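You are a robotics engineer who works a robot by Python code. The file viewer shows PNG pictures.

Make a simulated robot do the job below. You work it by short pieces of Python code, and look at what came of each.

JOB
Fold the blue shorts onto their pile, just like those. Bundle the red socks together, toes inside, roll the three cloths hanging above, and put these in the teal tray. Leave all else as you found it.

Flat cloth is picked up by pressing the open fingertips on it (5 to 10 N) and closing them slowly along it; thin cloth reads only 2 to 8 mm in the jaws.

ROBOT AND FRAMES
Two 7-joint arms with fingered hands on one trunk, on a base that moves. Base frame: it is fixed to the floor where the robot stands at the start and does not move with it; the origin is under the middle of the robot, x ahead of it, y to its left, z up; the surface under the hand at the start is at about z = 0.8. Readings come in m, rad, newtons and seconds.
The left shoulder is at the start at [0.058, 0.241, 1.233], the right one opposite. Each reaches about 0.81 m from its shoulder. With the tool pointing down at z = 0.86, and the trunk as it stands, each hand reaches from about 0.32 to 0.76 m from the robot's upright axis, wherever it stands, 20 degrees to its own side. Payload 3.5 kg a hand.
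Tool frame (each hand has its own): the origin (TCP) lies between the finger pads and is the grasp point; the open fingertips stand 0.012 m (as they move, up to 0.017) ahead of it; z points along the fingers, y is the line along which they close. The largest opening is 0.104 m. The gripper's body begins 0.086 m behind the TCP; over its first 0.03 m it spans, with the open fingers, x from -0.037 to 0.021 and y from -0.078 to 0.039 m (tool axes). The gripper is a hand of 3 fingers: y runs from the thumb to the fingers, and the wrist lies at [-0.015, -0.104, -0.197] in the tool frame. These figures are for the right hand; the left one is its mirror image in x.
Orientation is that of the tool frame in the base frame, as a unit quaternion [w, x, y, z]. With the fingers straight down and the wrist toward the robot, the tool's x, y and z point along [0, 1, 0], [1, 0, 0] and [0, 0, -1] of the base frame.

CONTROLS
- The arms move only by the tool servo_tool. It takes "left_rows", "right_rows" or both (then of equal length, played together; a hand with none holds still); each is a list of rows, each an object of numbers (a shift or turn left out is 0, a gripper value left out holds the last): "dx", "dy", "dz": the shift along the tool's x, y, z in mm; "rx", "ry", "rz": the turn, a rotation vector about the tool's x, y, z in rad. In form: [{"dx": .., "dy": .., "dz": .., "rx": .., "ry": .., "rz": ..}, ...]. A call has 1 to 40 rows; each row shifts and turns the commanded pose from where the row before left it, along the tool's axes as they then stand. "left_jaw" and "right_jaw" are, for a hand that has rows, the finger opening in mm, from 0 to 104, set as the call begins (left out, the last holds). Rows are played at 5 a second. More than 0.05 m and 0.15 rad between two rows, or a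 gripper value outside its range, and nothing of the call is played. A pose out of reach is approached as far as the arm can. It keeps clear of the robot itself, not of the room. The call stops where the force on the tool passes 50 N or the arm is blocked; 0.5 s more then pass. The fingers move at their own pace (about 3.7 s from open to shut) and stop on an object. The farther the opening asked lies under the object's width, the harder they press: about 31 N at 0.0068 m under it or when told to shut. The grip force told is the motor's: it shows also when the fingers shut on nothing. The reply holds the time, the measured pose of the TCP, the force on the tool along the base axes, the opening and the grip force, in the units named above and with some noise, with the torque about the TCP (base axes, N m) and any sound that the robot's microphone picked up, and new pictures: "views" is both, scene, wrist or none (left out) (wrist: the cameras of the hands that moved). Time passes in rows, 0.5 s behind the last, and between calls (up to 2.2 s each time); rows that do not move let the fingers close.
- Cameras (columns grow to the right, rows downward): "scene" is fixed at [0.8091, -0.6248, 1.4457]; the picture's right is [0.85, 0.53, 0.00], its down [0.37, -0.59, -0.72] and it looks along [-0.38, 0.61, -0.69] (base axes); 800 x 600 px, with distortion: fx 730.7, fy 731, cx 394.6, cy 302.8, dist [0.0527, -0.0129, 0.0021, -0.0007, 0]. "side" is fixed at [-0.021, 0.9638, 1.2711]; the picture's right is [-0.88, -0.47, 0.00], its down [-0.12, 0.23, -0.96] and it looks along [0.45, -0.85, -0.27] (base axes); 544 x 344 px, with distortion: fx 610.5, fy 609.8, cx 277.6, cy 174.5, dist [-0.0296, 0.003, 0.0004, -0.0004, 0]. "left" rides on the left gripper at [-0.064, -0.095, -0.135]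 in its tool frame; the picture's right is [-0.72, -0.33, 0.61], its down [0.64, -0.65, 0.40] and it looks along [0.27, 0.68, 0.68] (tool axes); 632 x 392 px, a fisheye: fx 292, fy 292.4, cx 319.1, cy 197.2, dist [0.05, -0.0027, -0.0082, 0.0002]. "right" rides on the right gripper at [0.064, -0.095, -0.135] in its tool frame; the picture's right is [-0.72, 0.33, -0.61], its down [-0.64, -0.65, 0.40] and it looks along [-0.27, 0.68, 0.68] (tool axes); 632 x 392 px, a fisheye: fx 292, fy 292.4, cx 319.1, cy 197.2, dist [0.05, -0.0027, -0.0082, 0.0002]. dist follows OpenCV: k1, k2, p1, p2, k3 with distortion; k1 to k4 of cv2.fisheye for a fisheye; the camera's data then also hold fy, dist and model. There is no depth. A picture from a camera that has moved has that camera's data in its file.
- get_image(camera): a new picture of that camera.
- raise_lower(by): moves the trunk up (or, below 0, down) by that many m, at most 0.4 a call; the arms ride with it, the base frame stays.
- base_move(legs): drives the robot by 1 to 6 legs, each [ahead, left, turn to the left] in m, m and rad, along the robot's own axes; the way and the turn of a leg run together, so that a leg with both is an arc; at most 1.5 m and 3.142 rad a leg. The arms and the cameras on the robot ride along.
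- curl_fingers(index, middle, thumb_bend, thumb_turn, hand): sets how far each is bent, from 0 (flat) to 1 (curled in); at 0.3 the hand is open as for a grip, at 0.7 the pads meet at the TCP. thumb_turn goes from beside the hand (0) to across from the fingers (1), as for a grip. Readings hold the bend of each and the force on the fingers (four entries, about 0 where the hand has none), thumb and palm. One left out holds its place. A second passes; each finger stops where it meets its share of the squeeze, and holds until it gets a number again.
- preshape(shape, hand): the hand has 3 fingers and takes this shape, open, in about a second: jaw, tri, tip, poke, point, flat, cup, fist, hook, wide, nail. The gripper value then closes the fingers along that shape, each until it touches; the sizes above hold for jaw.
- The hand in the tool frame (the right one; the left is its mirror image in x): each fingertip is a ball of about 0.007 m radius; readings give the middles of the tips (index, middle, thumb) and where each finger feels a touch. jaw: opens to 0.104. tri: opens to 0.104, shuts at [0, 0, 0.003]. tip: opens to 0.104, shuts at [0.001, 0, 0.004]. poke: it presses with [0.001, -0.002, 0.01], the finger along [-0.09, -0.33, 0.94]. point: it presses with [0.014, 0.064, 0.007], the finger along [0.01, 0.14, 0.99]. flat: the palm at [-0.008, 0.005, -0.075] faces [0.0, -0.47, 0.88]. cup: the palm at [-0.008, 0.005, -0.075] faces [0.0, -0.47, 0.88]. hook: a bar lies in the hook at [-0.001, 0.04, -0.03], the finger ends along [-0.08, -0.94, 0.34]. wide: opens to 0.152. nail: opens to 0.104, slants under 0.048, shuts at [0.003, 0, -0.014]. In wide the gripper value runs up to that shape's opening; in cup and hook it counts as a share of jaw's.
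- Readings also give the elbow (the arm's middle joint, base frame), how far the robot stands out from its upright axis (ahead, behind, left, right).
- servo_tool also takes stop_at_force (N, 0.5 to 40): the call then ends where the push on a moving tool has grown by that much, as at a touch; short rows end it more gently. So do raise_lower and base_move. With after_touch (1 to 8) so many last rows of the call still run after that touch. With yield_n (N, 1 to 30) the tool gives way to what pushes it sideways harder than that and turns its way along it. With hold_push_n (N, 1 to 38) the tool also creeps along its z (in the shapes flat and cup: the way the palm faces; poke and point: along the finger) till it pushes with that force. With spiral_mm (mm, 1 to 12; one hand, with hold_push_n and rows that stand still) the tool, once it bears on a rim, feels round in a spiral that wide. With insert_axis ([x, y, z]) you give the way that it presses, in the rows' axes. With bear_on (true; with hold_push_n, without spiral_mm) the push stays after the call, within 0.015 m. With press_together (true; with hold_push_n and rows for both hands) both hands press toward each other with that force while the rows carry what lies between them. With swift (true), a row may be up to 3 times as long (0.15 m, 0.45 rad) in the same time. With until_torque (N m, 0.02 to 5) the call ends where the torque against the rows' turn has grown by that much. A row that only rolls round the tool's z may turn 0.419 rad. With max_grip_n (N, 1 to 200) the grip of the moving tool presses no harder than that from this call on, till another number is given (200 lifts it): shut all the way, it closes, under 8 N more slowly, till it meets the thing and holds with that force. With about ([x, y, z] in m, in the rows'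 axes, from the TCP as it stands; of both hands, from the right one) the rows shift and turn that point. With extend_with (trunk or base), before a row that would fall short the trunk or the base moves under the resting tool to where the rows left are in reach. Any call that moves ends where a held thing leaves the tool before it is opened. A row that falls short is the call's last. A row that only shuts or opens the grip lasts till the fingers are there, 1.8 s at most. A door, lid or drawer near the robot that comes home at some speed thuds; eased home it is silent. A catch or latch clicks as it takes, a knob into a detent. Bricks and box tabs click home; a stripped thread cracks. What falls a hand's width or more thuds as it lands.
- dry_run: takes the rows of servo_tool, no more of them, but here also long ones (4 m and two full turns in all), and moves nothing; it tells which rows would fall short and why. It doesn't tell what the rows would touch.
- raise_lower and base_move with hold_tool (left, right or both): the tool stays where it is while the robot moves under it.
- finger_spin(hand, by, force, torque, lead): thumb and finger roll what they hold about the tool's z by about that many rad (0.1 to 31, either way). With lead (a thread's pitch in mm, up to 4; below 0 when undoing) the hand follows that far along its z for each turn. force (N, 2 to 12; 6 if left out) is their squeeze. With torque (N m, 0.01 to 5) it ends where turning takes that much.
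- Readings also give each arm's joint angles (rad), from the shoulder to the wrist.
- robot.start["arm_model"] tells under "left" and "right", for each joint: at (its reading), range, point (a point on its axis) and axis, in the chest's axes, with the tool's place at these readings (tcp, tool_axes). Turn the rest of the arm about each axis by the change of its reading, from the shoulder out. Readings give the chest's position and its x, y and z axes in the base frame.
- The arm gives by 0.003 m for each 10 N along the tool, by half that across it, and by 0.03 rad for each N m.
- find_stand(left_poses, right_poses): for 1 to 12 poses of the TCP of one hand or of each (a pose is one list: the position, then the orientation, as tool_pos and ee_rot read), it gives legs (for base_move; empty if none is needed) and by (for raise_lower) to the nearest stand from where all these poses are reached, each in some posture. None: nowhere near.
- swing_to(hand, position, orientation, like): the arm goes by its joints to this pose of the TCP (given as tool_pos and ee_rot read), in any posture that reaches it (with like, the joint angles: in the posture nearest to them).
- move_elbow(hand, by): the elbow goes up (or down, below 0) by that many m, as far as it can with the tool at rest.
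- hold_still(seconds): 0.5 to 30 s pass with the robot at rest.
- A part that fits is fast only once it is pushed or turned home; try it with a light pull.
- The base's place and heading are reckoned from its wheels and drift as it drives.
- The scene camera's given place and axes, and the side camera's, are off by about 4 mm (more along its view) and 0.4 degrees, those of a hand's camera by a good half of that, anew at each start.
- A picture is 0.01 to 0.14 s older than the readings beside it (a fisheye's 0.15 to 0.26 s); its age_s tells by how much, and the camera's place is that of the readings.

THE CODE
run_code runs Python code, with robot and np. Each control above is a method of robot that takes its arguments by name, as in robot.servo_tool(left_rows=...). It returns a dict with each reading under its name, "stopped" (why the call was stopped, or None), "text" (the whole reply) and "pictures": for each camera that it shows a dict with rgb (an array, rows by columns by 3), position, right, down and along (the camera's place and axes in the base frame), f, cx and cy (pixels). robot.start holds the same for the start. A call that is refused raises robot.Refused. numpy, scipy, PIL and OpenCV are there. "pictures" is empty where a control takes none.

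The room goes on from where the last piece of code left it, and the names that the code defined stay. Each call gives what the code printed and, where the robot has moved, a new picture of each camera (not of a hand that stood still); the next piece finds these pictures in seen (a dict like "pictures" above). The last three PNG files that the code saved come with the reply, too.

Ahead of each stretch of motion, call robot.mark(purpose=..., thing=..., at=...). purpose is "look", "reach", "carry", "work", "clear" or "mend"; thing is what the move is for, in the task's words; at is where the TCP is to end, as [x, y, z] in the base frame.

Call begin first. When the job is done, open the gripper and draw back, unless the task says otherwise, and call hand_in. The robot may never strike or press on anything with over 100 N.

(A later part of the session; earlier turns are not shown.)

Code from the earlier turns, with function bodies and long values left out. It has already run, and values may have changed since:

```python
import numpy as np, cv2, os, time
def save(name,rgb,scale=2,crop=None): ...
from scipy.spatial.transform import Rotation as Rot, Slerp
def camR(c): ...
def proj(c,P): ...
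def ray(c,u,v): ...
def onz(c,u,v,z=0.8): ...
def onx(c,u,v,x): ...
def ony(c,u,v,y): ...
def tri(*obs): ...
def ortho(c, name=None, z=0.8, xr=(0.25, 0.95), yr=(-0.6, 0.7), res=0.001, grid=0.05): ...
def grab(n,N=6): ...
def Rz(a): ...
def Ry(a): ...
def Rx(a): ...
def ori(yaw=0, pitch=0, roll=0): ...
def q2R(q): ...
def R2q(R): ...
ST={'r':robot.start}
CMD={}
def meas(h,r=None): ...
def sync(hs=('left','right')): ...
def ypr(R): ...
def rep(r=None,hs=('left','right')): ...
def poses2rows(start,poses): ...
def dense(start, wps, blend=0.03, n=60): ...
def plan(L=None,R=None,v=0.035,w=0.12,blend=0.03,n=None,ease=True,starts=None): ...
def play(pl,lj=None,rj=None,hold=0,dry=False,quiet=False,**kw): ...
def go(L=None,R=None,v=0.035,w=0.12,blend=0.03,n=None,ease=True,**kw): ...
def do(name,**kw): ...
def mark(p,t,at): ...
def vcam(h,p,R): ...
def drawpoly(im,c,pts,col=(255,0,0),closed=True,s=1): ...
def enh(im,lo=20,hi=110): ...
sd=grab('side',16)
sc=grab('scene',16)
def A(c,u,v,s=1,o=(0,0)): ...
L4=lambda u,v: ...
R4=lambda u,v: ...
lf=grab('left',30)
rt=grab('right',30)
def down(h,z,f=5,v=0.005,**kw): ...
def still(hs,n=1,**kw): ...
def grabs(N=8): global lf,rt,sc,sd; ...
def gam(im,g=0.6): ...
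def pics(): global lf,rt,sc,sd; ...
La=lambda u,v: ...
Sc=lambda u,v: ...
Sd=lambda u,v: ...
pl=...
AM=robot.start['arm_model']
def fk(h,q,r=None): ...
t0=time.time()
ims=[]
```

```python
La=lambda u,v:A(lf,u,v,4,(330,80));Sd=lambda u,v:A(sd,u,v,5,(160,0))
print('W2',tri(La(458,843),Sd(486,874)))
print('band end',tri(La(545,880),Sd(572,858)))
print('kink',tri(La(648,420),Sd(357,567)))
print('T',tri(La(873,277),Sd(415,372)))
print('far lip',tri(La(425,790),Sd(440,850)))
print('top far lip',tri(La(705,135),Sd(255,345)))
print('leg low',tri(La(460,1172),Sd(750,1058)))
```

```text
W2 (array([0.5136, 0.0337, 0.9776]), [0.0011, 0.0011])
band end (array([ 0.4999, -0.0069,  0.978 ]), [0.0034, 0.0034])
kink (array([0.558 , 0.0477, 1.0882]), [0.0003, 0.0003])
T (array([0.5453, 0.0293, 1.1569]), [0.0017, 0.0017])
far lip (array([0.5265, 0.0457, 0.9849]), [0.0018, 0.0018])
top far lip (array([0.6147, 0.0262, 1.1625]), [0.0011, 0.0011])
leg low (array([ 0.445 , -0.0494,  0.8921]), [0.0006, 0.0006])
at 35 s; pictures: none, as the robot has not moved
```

```python
def axes(z,y):
    z=np.array(z,float);z/=np.linalg.norm(z);y=np.array(y,float);y-=z*(y@z);y/=np.linalg.norm(y)
    return np.stack([np.cross(y,z),y,z],1)
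Rg=axes((-0.2,-0.97,-0.05),(0.92,-0.2,-0.28));print(ypr(Rg))
pg=np.array([0.521,0.013,0.992])
mark('reach','blue shorts, waistband corner',pg)
pl=plan(L=[(pg-0.08*Rg[:,2],Rg),(pg,Rg)],v=0.03)
rr=play(pl,dry=True)
if 'every row' in rr['text']:
    r=play(pl,lj=70)
```

```text
[ 68.7 -79.9 -73.2]
dry 8 every row is in reach
left fingertips at the last pose, as now bent (base frame): [[0.578, -0.001, 0.98], [0.574, 0.0, 0.964], [0.466, 0.021, 1.008]]
t 37.2 stopped: None
  left [0.5224 0.0123 0.991 ] ypr [ 68.2 -79.  -73.3] err [ 1.4 -0.7 -1. ] F [0.2, 0.5, 1.4] gap 0.0703 grip 0.0 ff [0.1, 0.0, 0.0, 0.1, 0.0, 0.0] q [ 0.48  0.22 -0.3   1.55  1.4  -0.96  0.71]
   ["left joints allow a turn about the tool's z of: [1.396, -1.92]"]
at 37 s; pictures: scene, left, side
```

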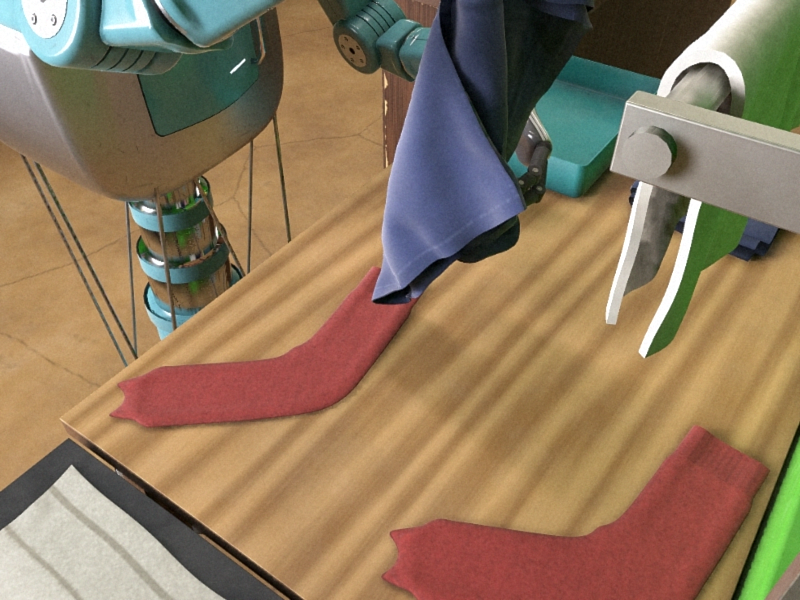

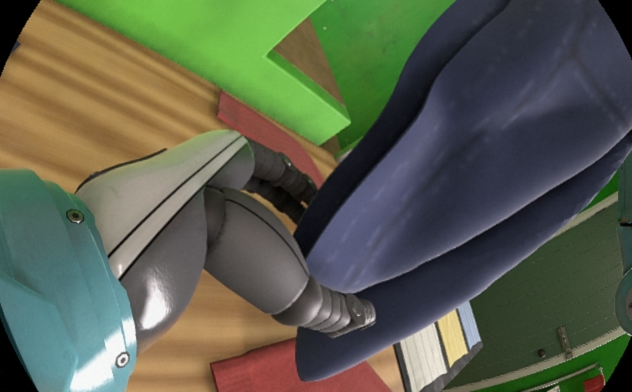

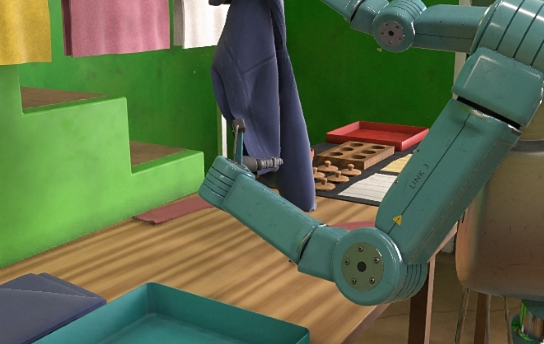

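```python
r=still('left',4,lj=0);print(r['left_fingertips'])
```

```text
t 41.1 stopped: None
  left [0.5225 0.0127 0.9911] ypr [ 68.2 -79.  -73.3] err [ 1.5 -0.3 -0.9] F [0.6, 0.6, 1.6] gap 0.0 grip 31.5 ff [0.1, 0.0, 0.0, 0.1, 0.0, 0.0] q [ 0.48  0.22 -0.3   1.55  1.4  -0.96  0.71]
   ["left joints allow a turn about the tool's z of: [1.396, -1.92]"]
[[-0.0069, 0.0031, 0.0038], [0.0103, 0.0012, 0.0039], [0.0005, -0.0089, 0.0043]]
at 41 s; pictures: scene, left, side
```

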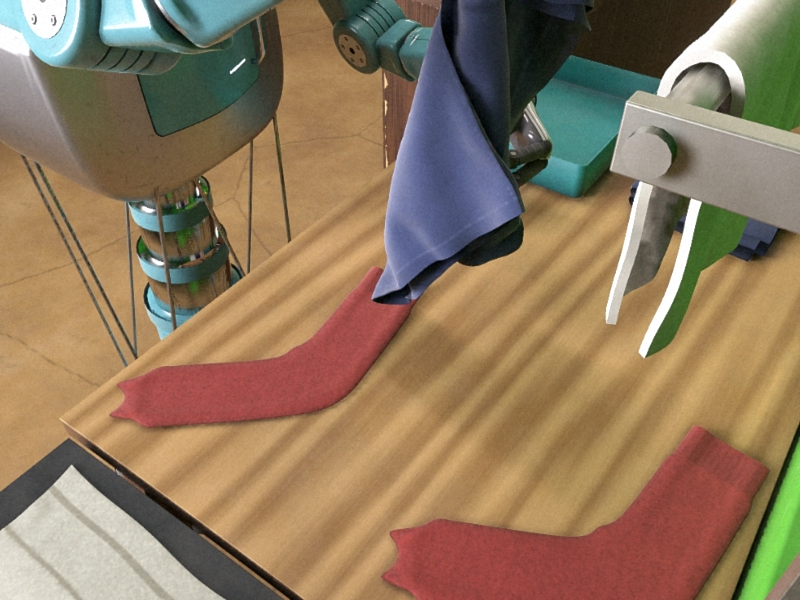

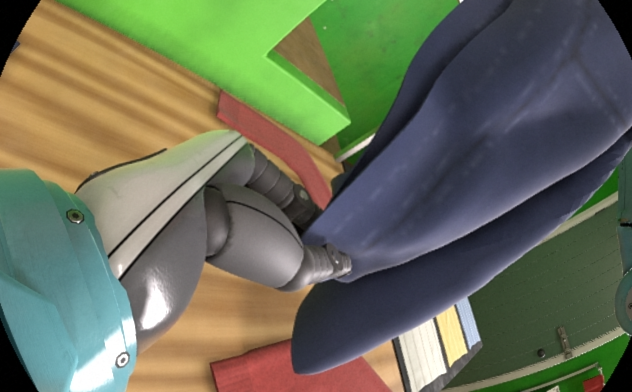

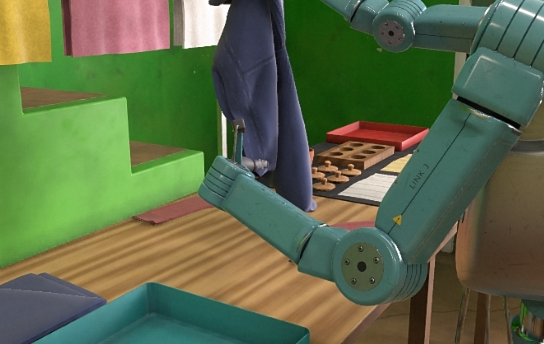

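```python
for RL,RR in [(ori(0,10,-40),ori(30,25)),(ori(0,20,-40),ori(45,30)),(ori(0,0,-50),ori(45,30))]:
    pl=plan(L=[((0.55,0.14,1.15),ori(0,5,-65)),((0.58,0.11,1.35),RL)],R=[((0.58,-0.15,1.22),ori(70,50)),((0.58,-0.14,1.02),RR)],v=0.03,w=0.1)
    play(pl,dry=True)
```

```text
dry 16 every row is in reach
left fingertips at the last pose, as now bent (base frame): [[0.583, 0.102, 1.351], [0.581, 0.116, 1.34], [0.571, 0.106, 1.345]]
right fingertips at the last pose, as now bent (base frame): [[0.586, -0.13, 1.019], [0.588, -0.15, 1.014], [0.574, -0.141, 1.013]]
dry 15 every row is in reach
left fingertips at the last pose, as now bent (base frame): [[0.584, 0.103, 1.352], [0.582, 0.116, 1.34], [0.572, 0.105, 1.344]]
right fingertips at the last pose, as now bent (base frame): [[0.583, -0.129, 1.019], [0.591, -0.147, 1.014], [0.574, -0.143, 1.013]]
dry 15 every row is in reach
left fingertips at the last pose, as now bent (base frame): [[0.583, 0.102, 1.352], [0.581, 0.114, 1.338], [0.571, 0.107, 1.347]]
right fingertips at the last pose, as now bent (base frame): [[0.583, -0.129, 1.019], [0.591, -0.147, 1.014], [0.574, -0.143, 1.013]]
at 42 s; pictures: scene, side
```

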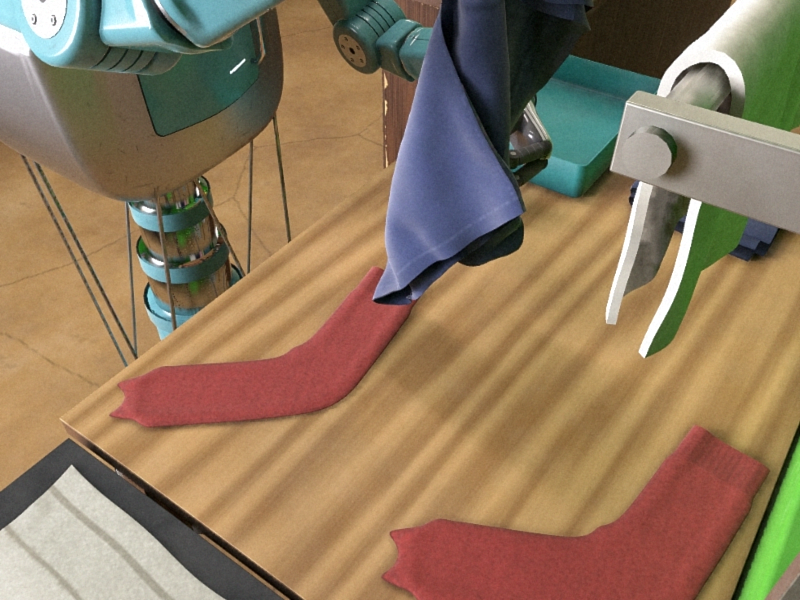

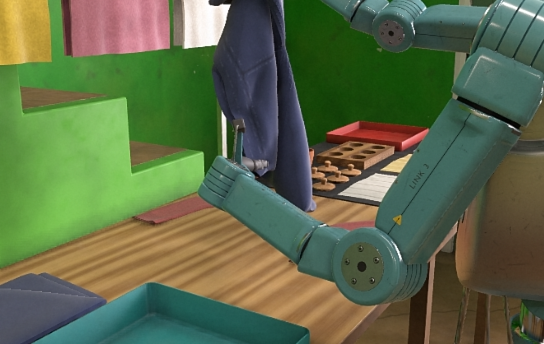

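```python
mark('work','blue shorts',(0.58,0.11,1.35))
pl=plan(L=[((0.55,0.14,1.15),ori(0,5,-65)),((0.58,0.11,1.35),ori(0,10,-40))],R=[((0.58,-0.15,1.22),ori(70,50)),((0.58,-0.14,1.02),ori(30,25))],v=0.03,w=0.1)
r=play(pl);print(r['left_fingertips'])
```

```text
t 45.4 stopped: None
  left [0.5798 0.1078 1.3474] ypr [  0.3  10.2 -39.4] err [-0.2 -2.2 -2.6] F [0.7, -2.9, -6.0] gap 0.0 grip 31.1 ff [0.0, 0.1, 0.1, 0.1, 0.1, 0.0] q [ 1.6   0.39 -0.5   1.56  0.98 -1.64  1.1 ]
  right [ 0.5804 -0.1387  1.0213] ypr [30.  25.1  0.7] err [0.4 1.3 1.3] F [-0.7, 2.8, 4.2] gap 0.0 grip 31.5 ff [0.1, 0.1, 0.0, 0.0, 0.0, 0.0] q [ 0.87  0.72 -0.76  1.9   0.7  -0.88  0.4 ]
   ["left joints allow a turn about the tool's z of: [1.92, -1.396]", "right joints allow a turn about the tool's z of: [2.094, -3.142]"]
[[-0.0069, 0.0031, 0.0038], [0.011, 0.0011, 0.0044], [0.0001, -0.0082, 0.003]]
at 45 s; pictures: scene, right, left, side
```

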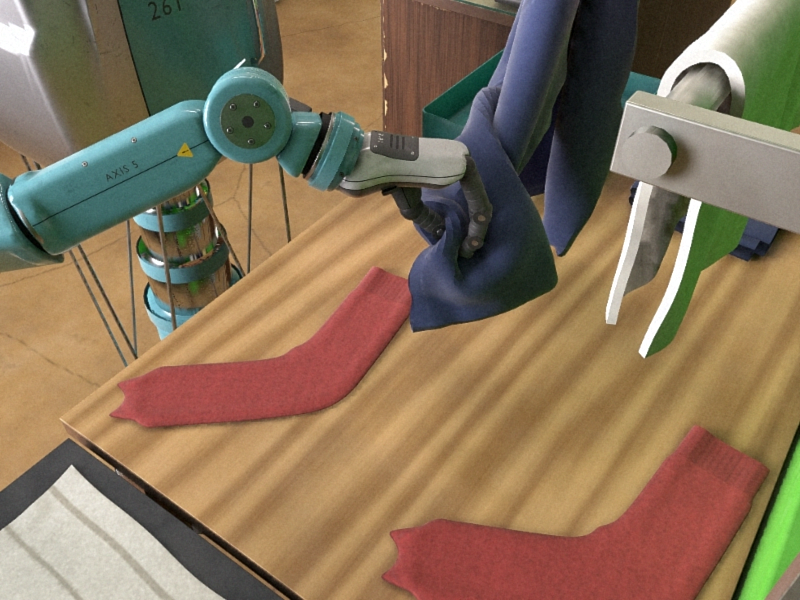

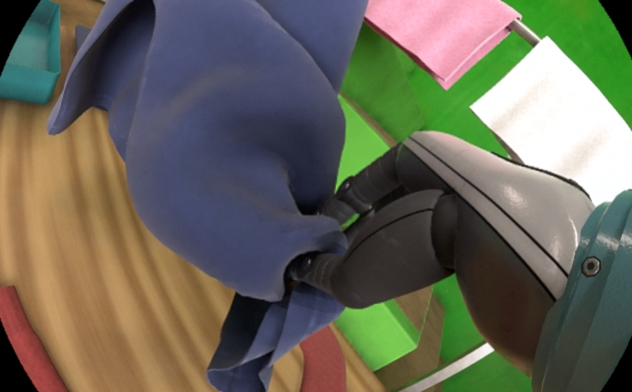

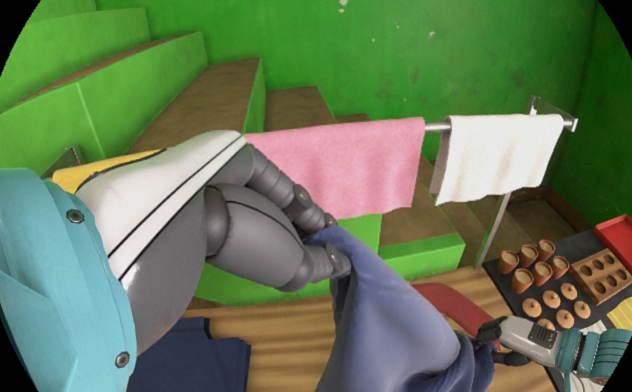

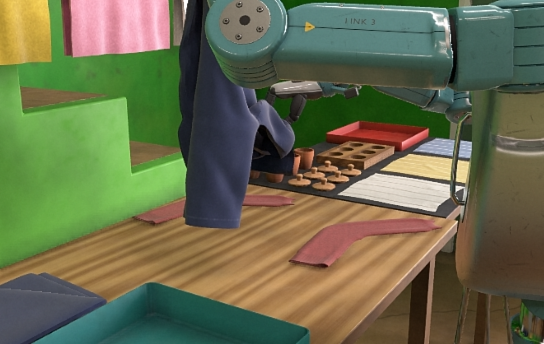

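```python
RAIL1=seen['left']
mark('reach','blue shorts, other waistband corner',(0.52,-0.22,1.08))
p,R=CMD['right']
pl=plan(R=[(p+np.array([0,0.02,0.0]),R)],n=4)
pl['right']+=plan(R=[((0.52,-0.22,1.08),ori(20,15,35))],starts={'right':pl['right'][-1]},v=0.025,w=0.1)['right']
r=play(pl,rj=80,hold=3)
pics()
save('a.png',enh(rt['rgb'],10,150),2.5)
save('b.png',enh(sc['rgb'],0,150),4,(400,0,700,340))
save('c.png',enh(sd['rgb'],10,130),5,(140,0,320,280))
```

```text
t 48.6 stopped: None
  right [ 0.5204 -0.2202  1.0789] ypr [19.9 15.1 35.1] err [ 0.4 -0.2 -1.1] F [0.9, -0.6, -0.8] gap 0.081 grip 0.0 ff [0.0, 0.0, 0.0, 0.0, 0.0, 0.0] q [ 0.74  1.03 -0.46  1.92  1.44 -0.91  0.5 ]
   ["right joints allow a turn about the tool's z of: [3.316, -2.793]"]
at 49 s; pictures: scene, right, side, a.png, b.png, c.png
```

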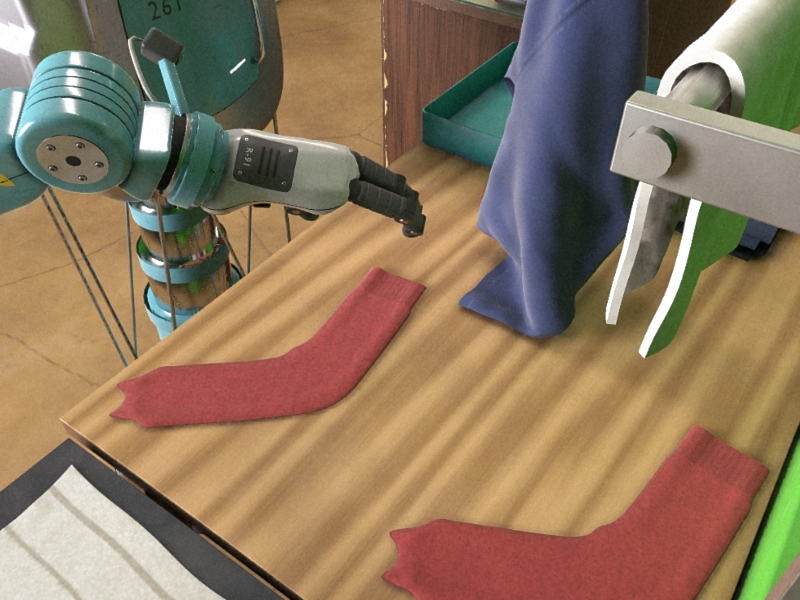

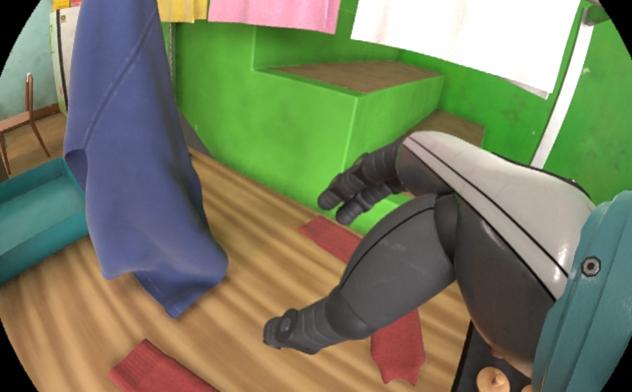

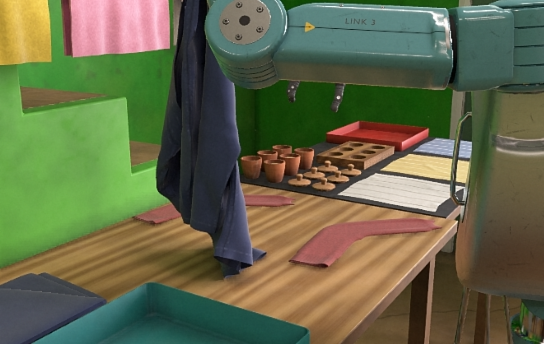

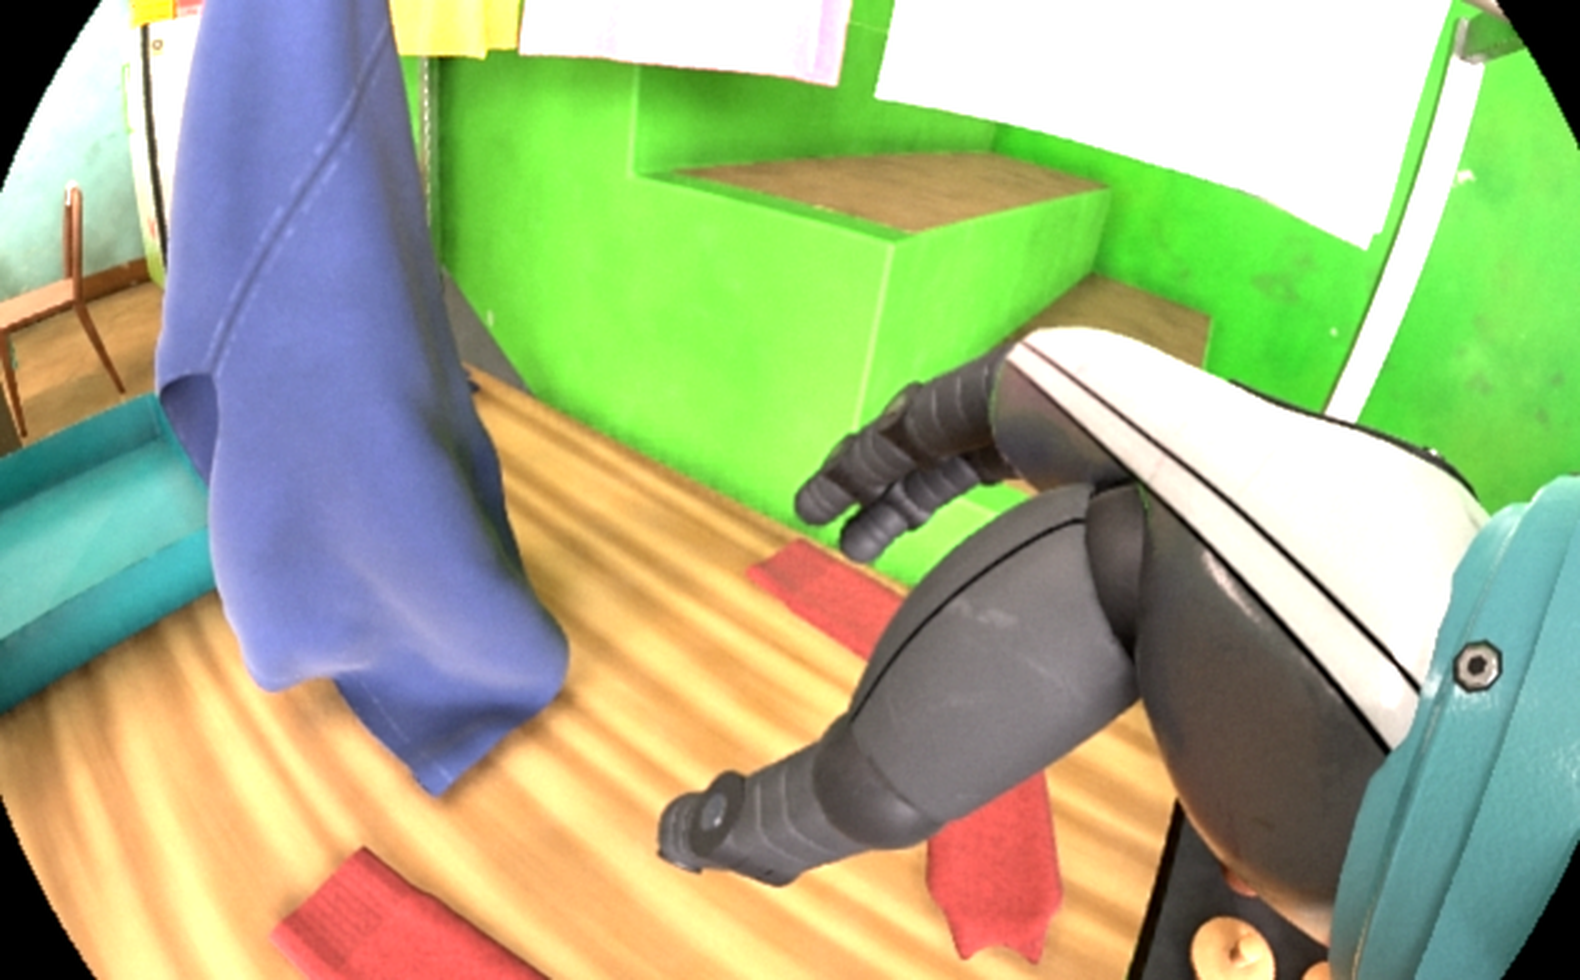

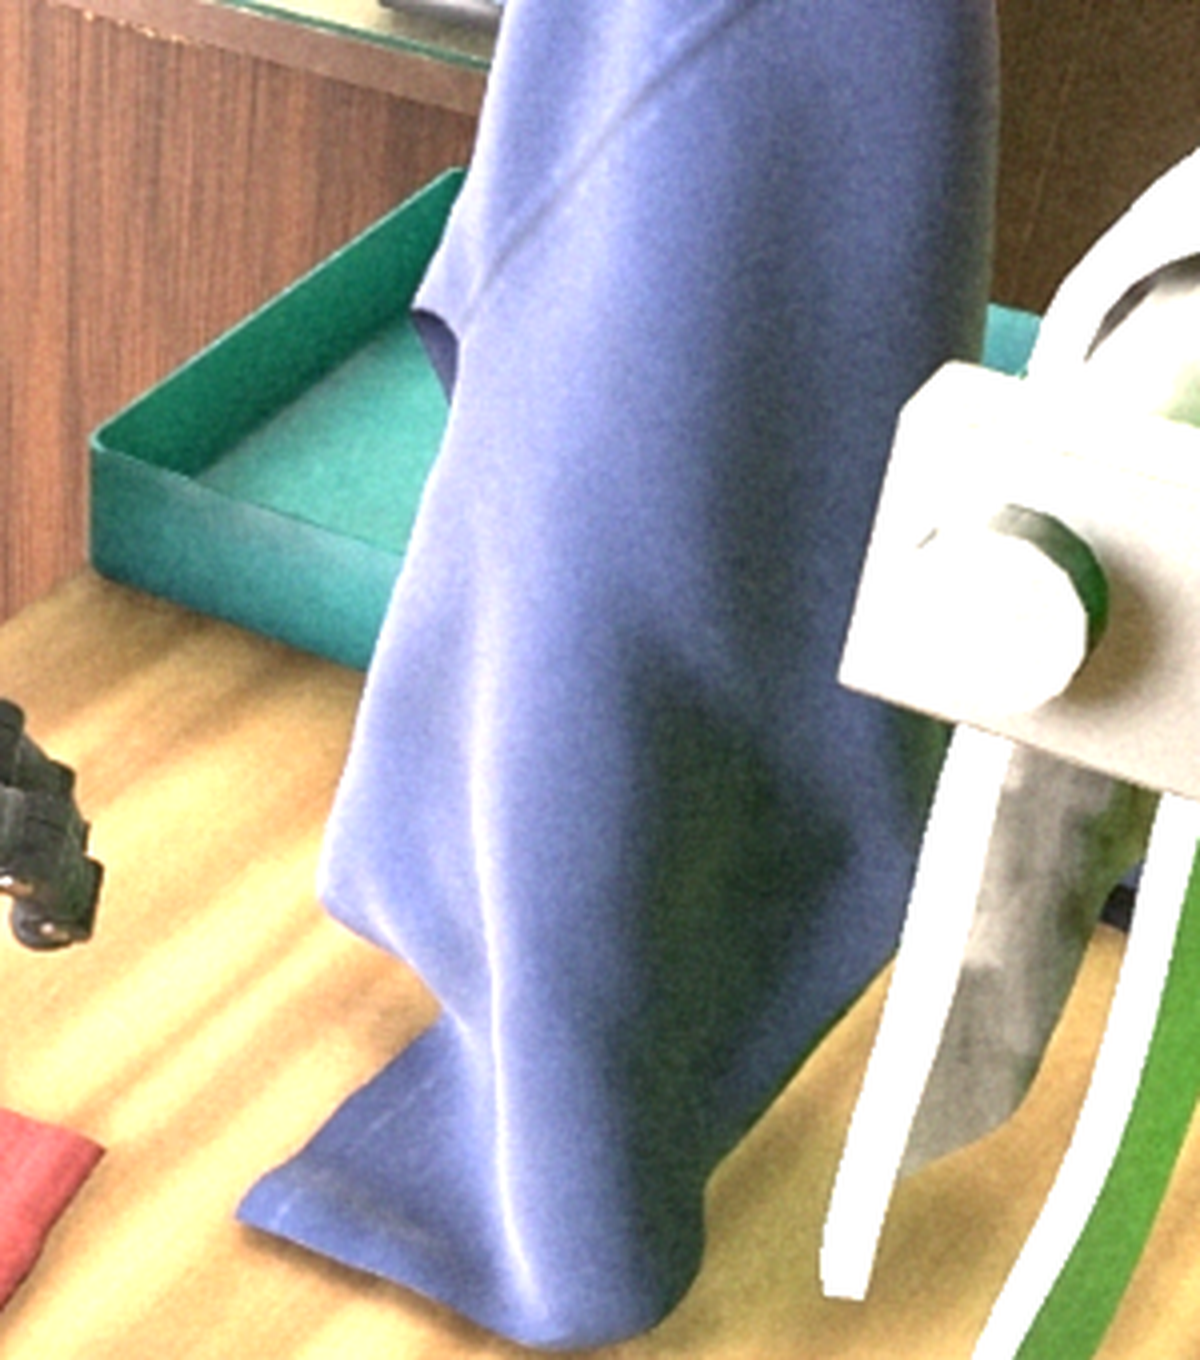

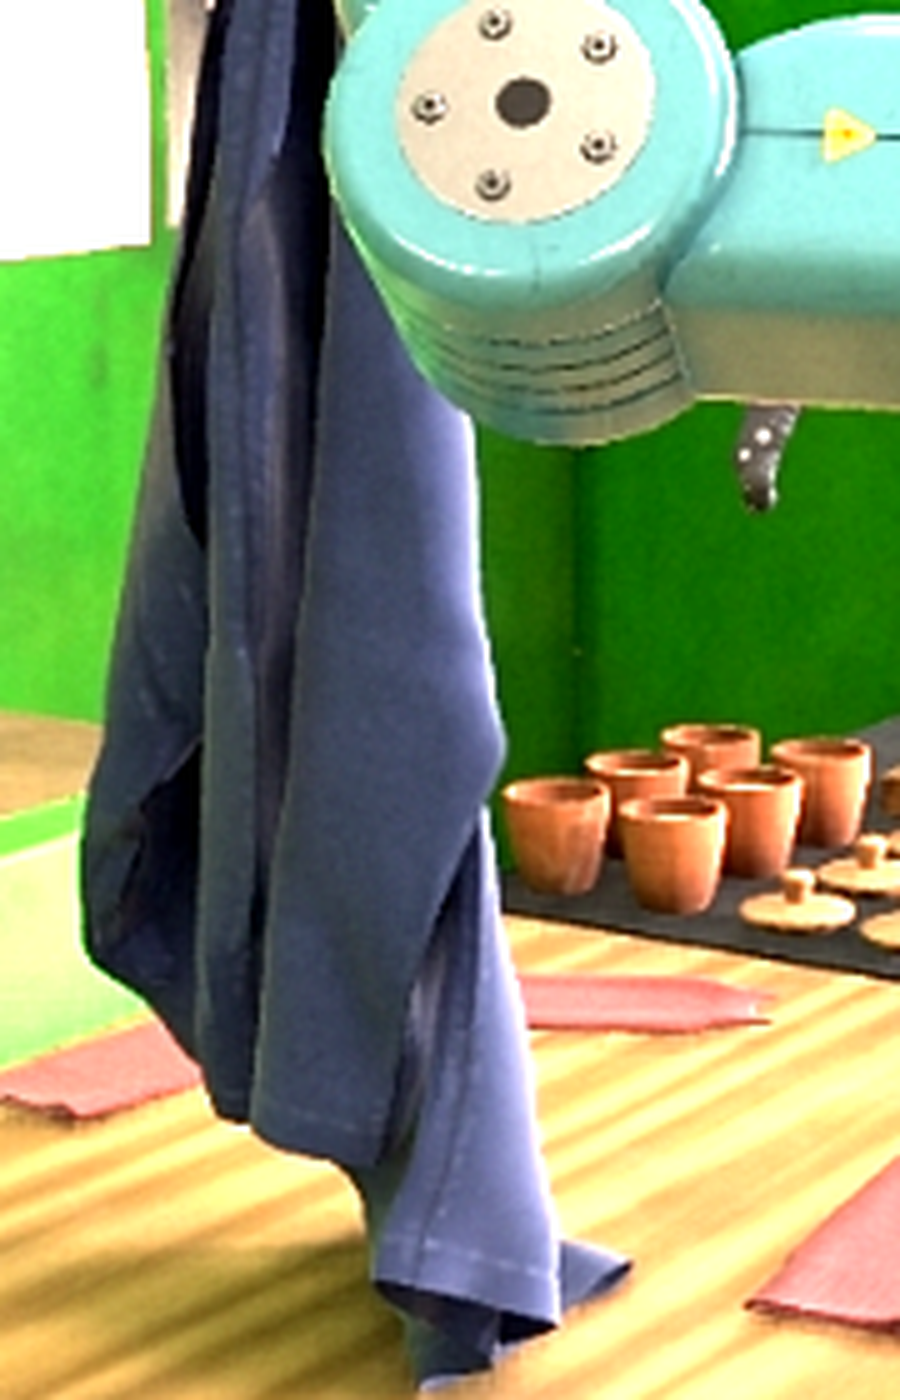

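```python
for p,RL in [((0.56,0.08,1.43),ori(-50,15,10)),((0.56,0.08,1.43),ori(-60,25,15)),((0.56,0.08,1.43),ori(-70,30,20)),((0.56,0.08,1.43),ori(-80,35,30))]:
    pl=plan(L=[(p,RL)],v=0.03,w=0.09)
    play(pl,dry=True)
```

```text
dry 15 every row is in reach
left fingertips at the last pose, as now bent (base frame): [[0.557, 0.072, 1.425], [0.57, 0.085, 1.428], [0.556, 0.085, 1.425]]
dry 17 every row is in reach
left fingertips at the last pose, as now bent (base frame): [[0.556, 0.072, 1.425], [0.571, 0.083, 1.429], [0.558, 0.085, 1.424]]
dry 19 every row is in reach
left fingertips at the last pose, as now bent (base frame): [[0.556, 0.073, 1.425], [0.571, 0.08, 1.43], [0.56, 0.085, 1.423]]
dry 21 every row is in reach
left fingertips at the last pose, as now bent (base frame): [[0.555, 0.073, 1.425], [0.571, 0.078, 1.433], [0.562, 0.084, 1.424]]
at 51 s; pictures: scene, side
```

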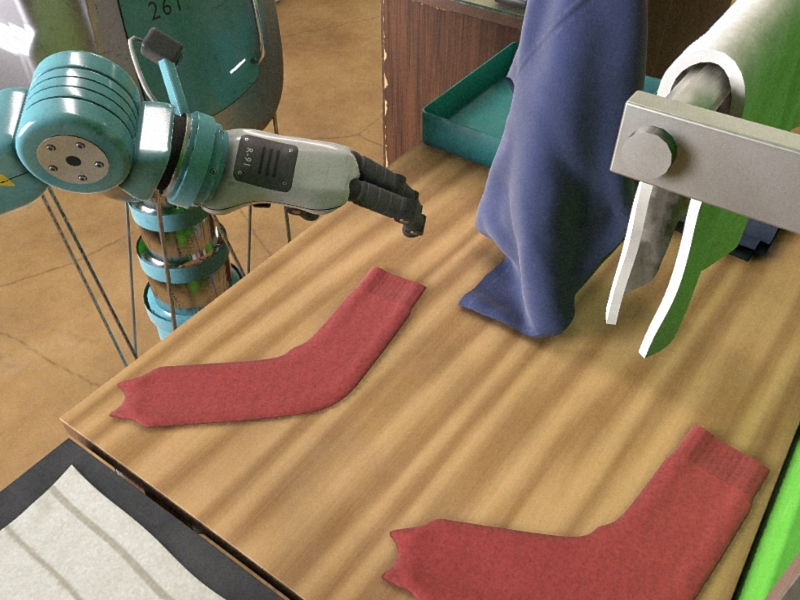

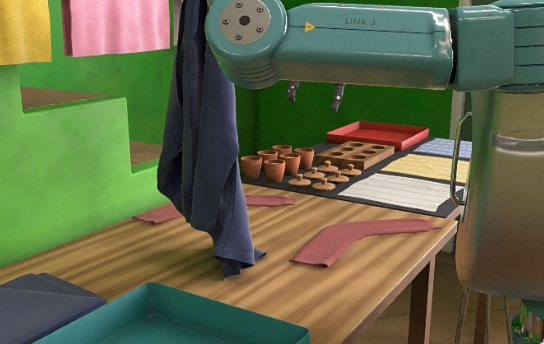

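```python
mark('work','blue shorts',(0.56,0.08,1.44))
r=go(L=[((0.57,0.10,1.42),ori(-15,15,-20)),((0.56,0.08,1.44),ori(-65,25,20))],v=0.03,w=0.09,hold=4)
pics()
save('a.png',enh(rt['rgb'],10,150),3.5,(0,0,330,392))
save('b.png',enh(sc['rgb'],0,150),4,(400,0,700,340))
save('c.png',enh(sd['rgb'],10,130),5,(140,0,320,280))
```

```text
t 55.9 stopped: None
  left [0.5597 0.0793 1.4396] ypr [-64.6  25.   20.3] err [-0.3 -0.7 -0.4] F [0.3, 0.5, -2.1] gap 0.0 grip 31.4 ff [0.0, 0.1, 0.0, 0.1, 0.1, 0.1] q [ 1.92  0.26 -0.51  1.13  1.34 -1.56 -0.47]
   ["left joints allow a turn about the tool's z of: [0.524, -2.618]"]
at 56 s; pictures: scene, left, side, a.png, b.png, c.png
```

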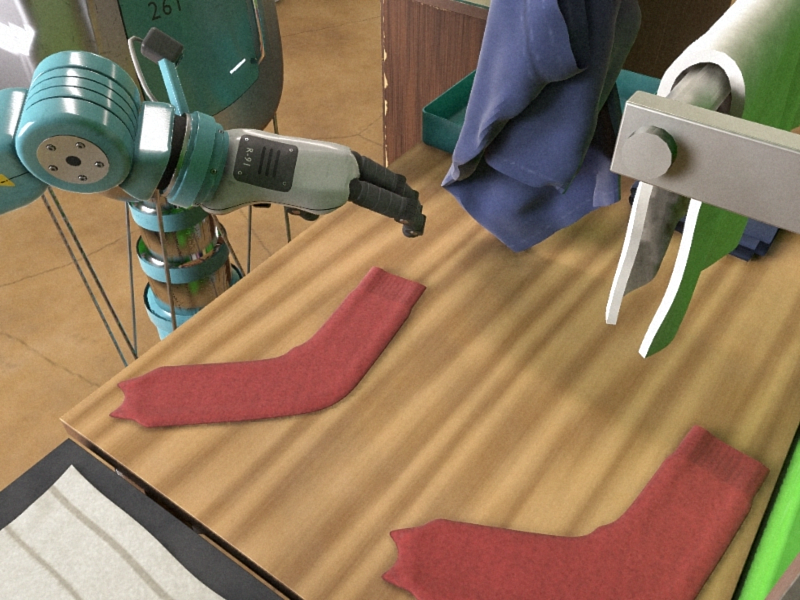

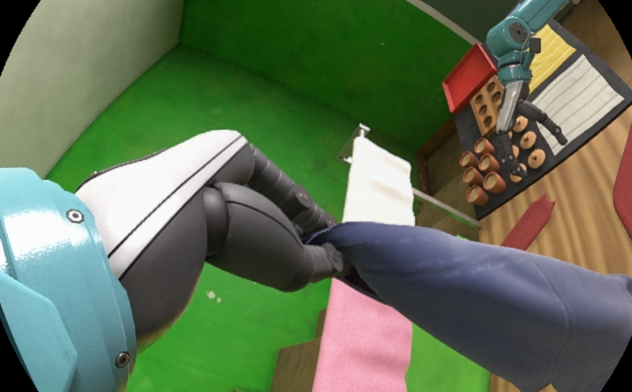

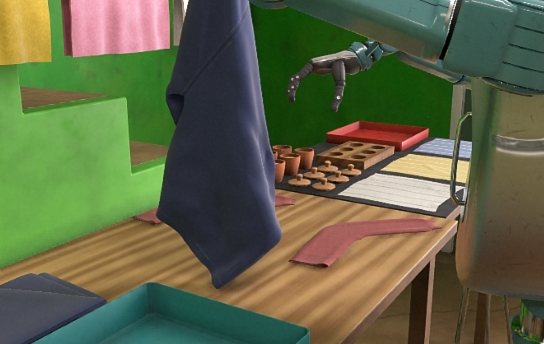

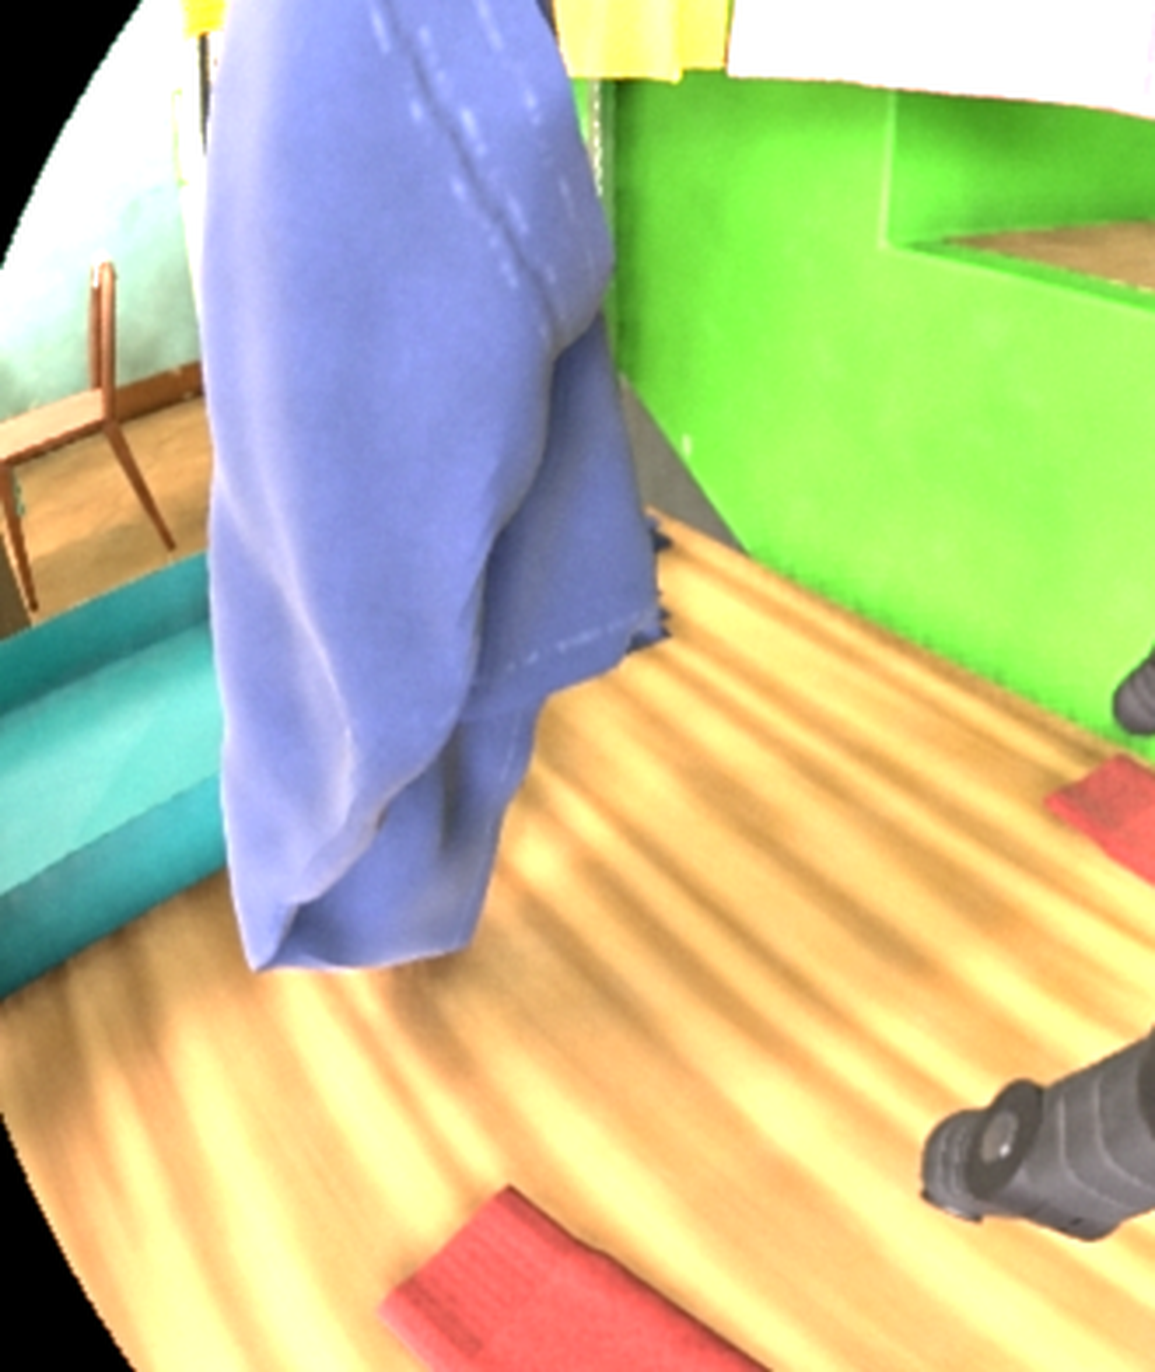

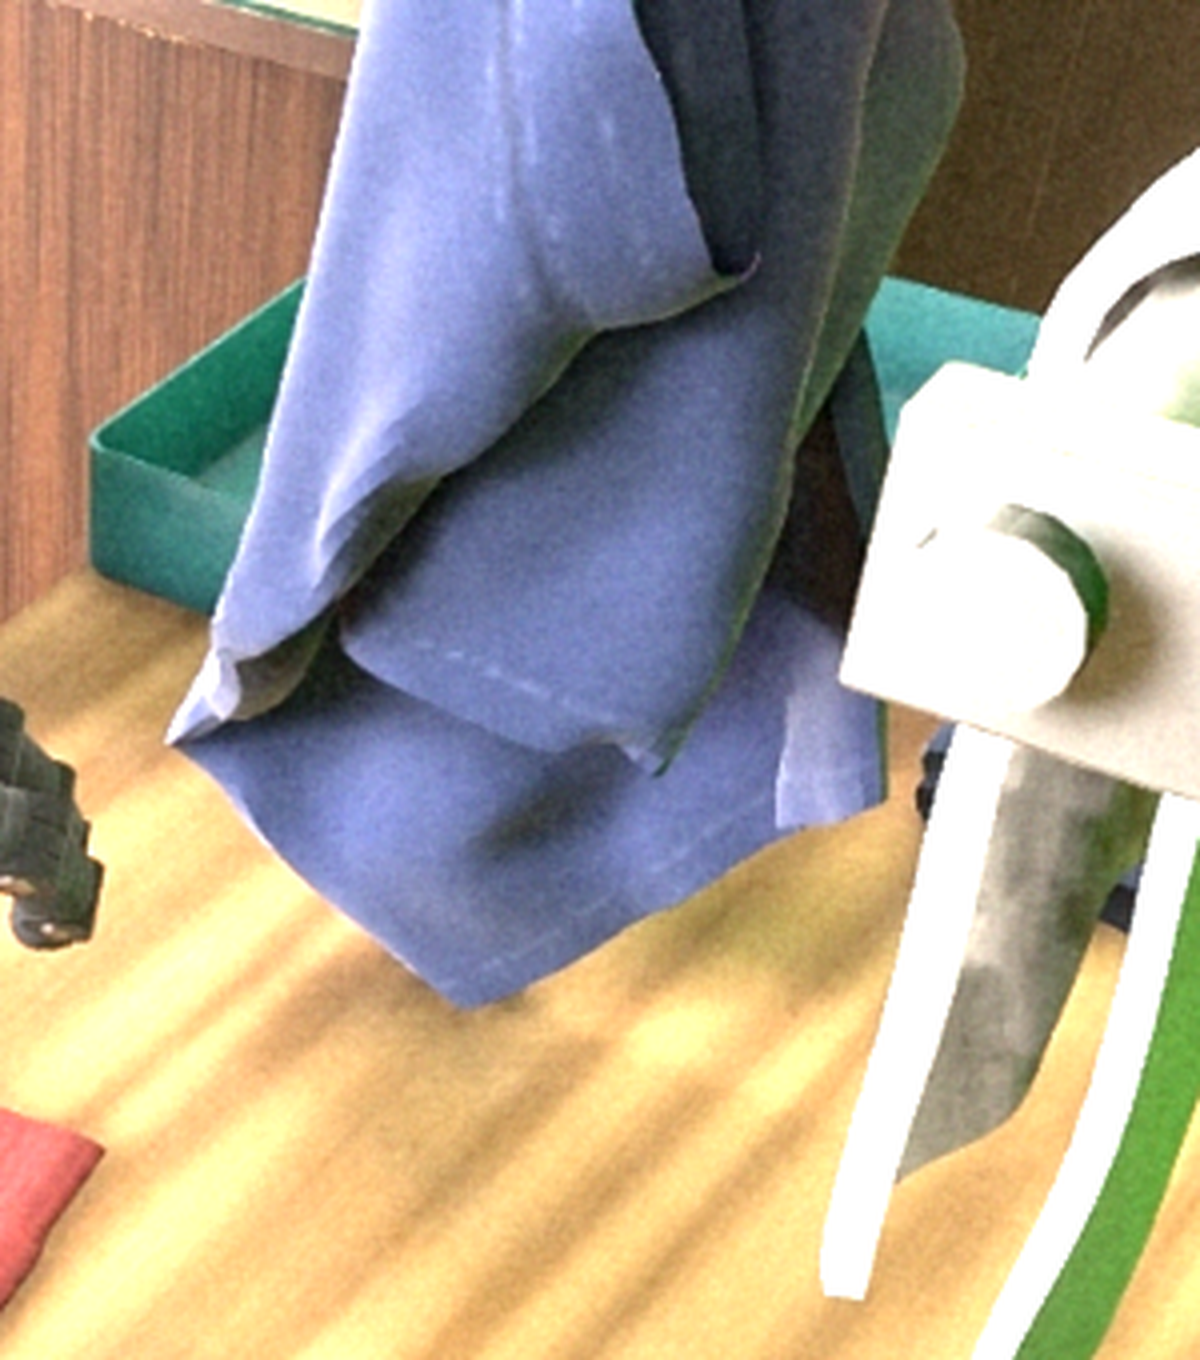

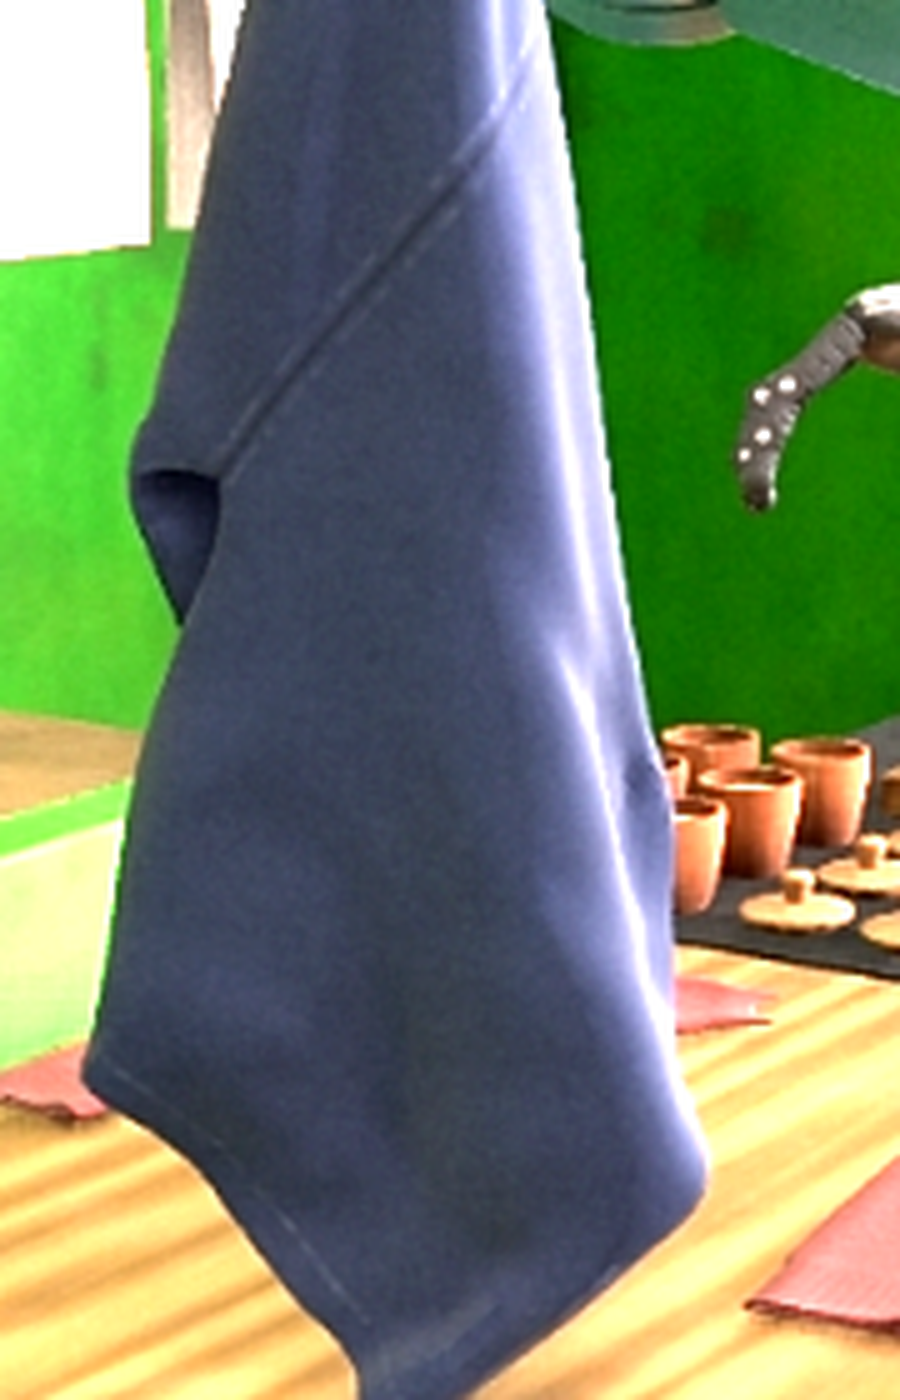

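```python
rt1,sc1=rt,sc
Ra=lambda u,v:A(rt,u,v,3.5,(0,0));Sc=lambda u,v:A(sc,u,v,4,(400,0))
print('W1',tri(Ra(608,280),Sc(735,283)))
print('band end',tri(Ra(555,352),Sc(592,330)))
print('lip up',tri(Ra(570,80),Sc(660,80)))
print('legB corner',tri(Ra(655,600),Sc(660,775)))
pics()
save('a.png',enh(rt['rgb'],10,200),7,(60,0,230,200))
save('b.png',enh(sc['rgb'],0,150),7,(470,0,670,200))
```

```text
W1 (array([0.6121, 0.0261, 1.125 ]), [0.0032, 0.0032])
band end (array([0.5827, 0.0161, 1.1089]), [0.0025, 0.0025])
lip up (array([0.5897, 0.0056, 1.1848]), [0.0118, 0.0118])
legB corner (array([0.6207, 0.0203, 0.9959]), [0.0076, 0.0076])
at 59 s; pictures: a.png, b.png
```

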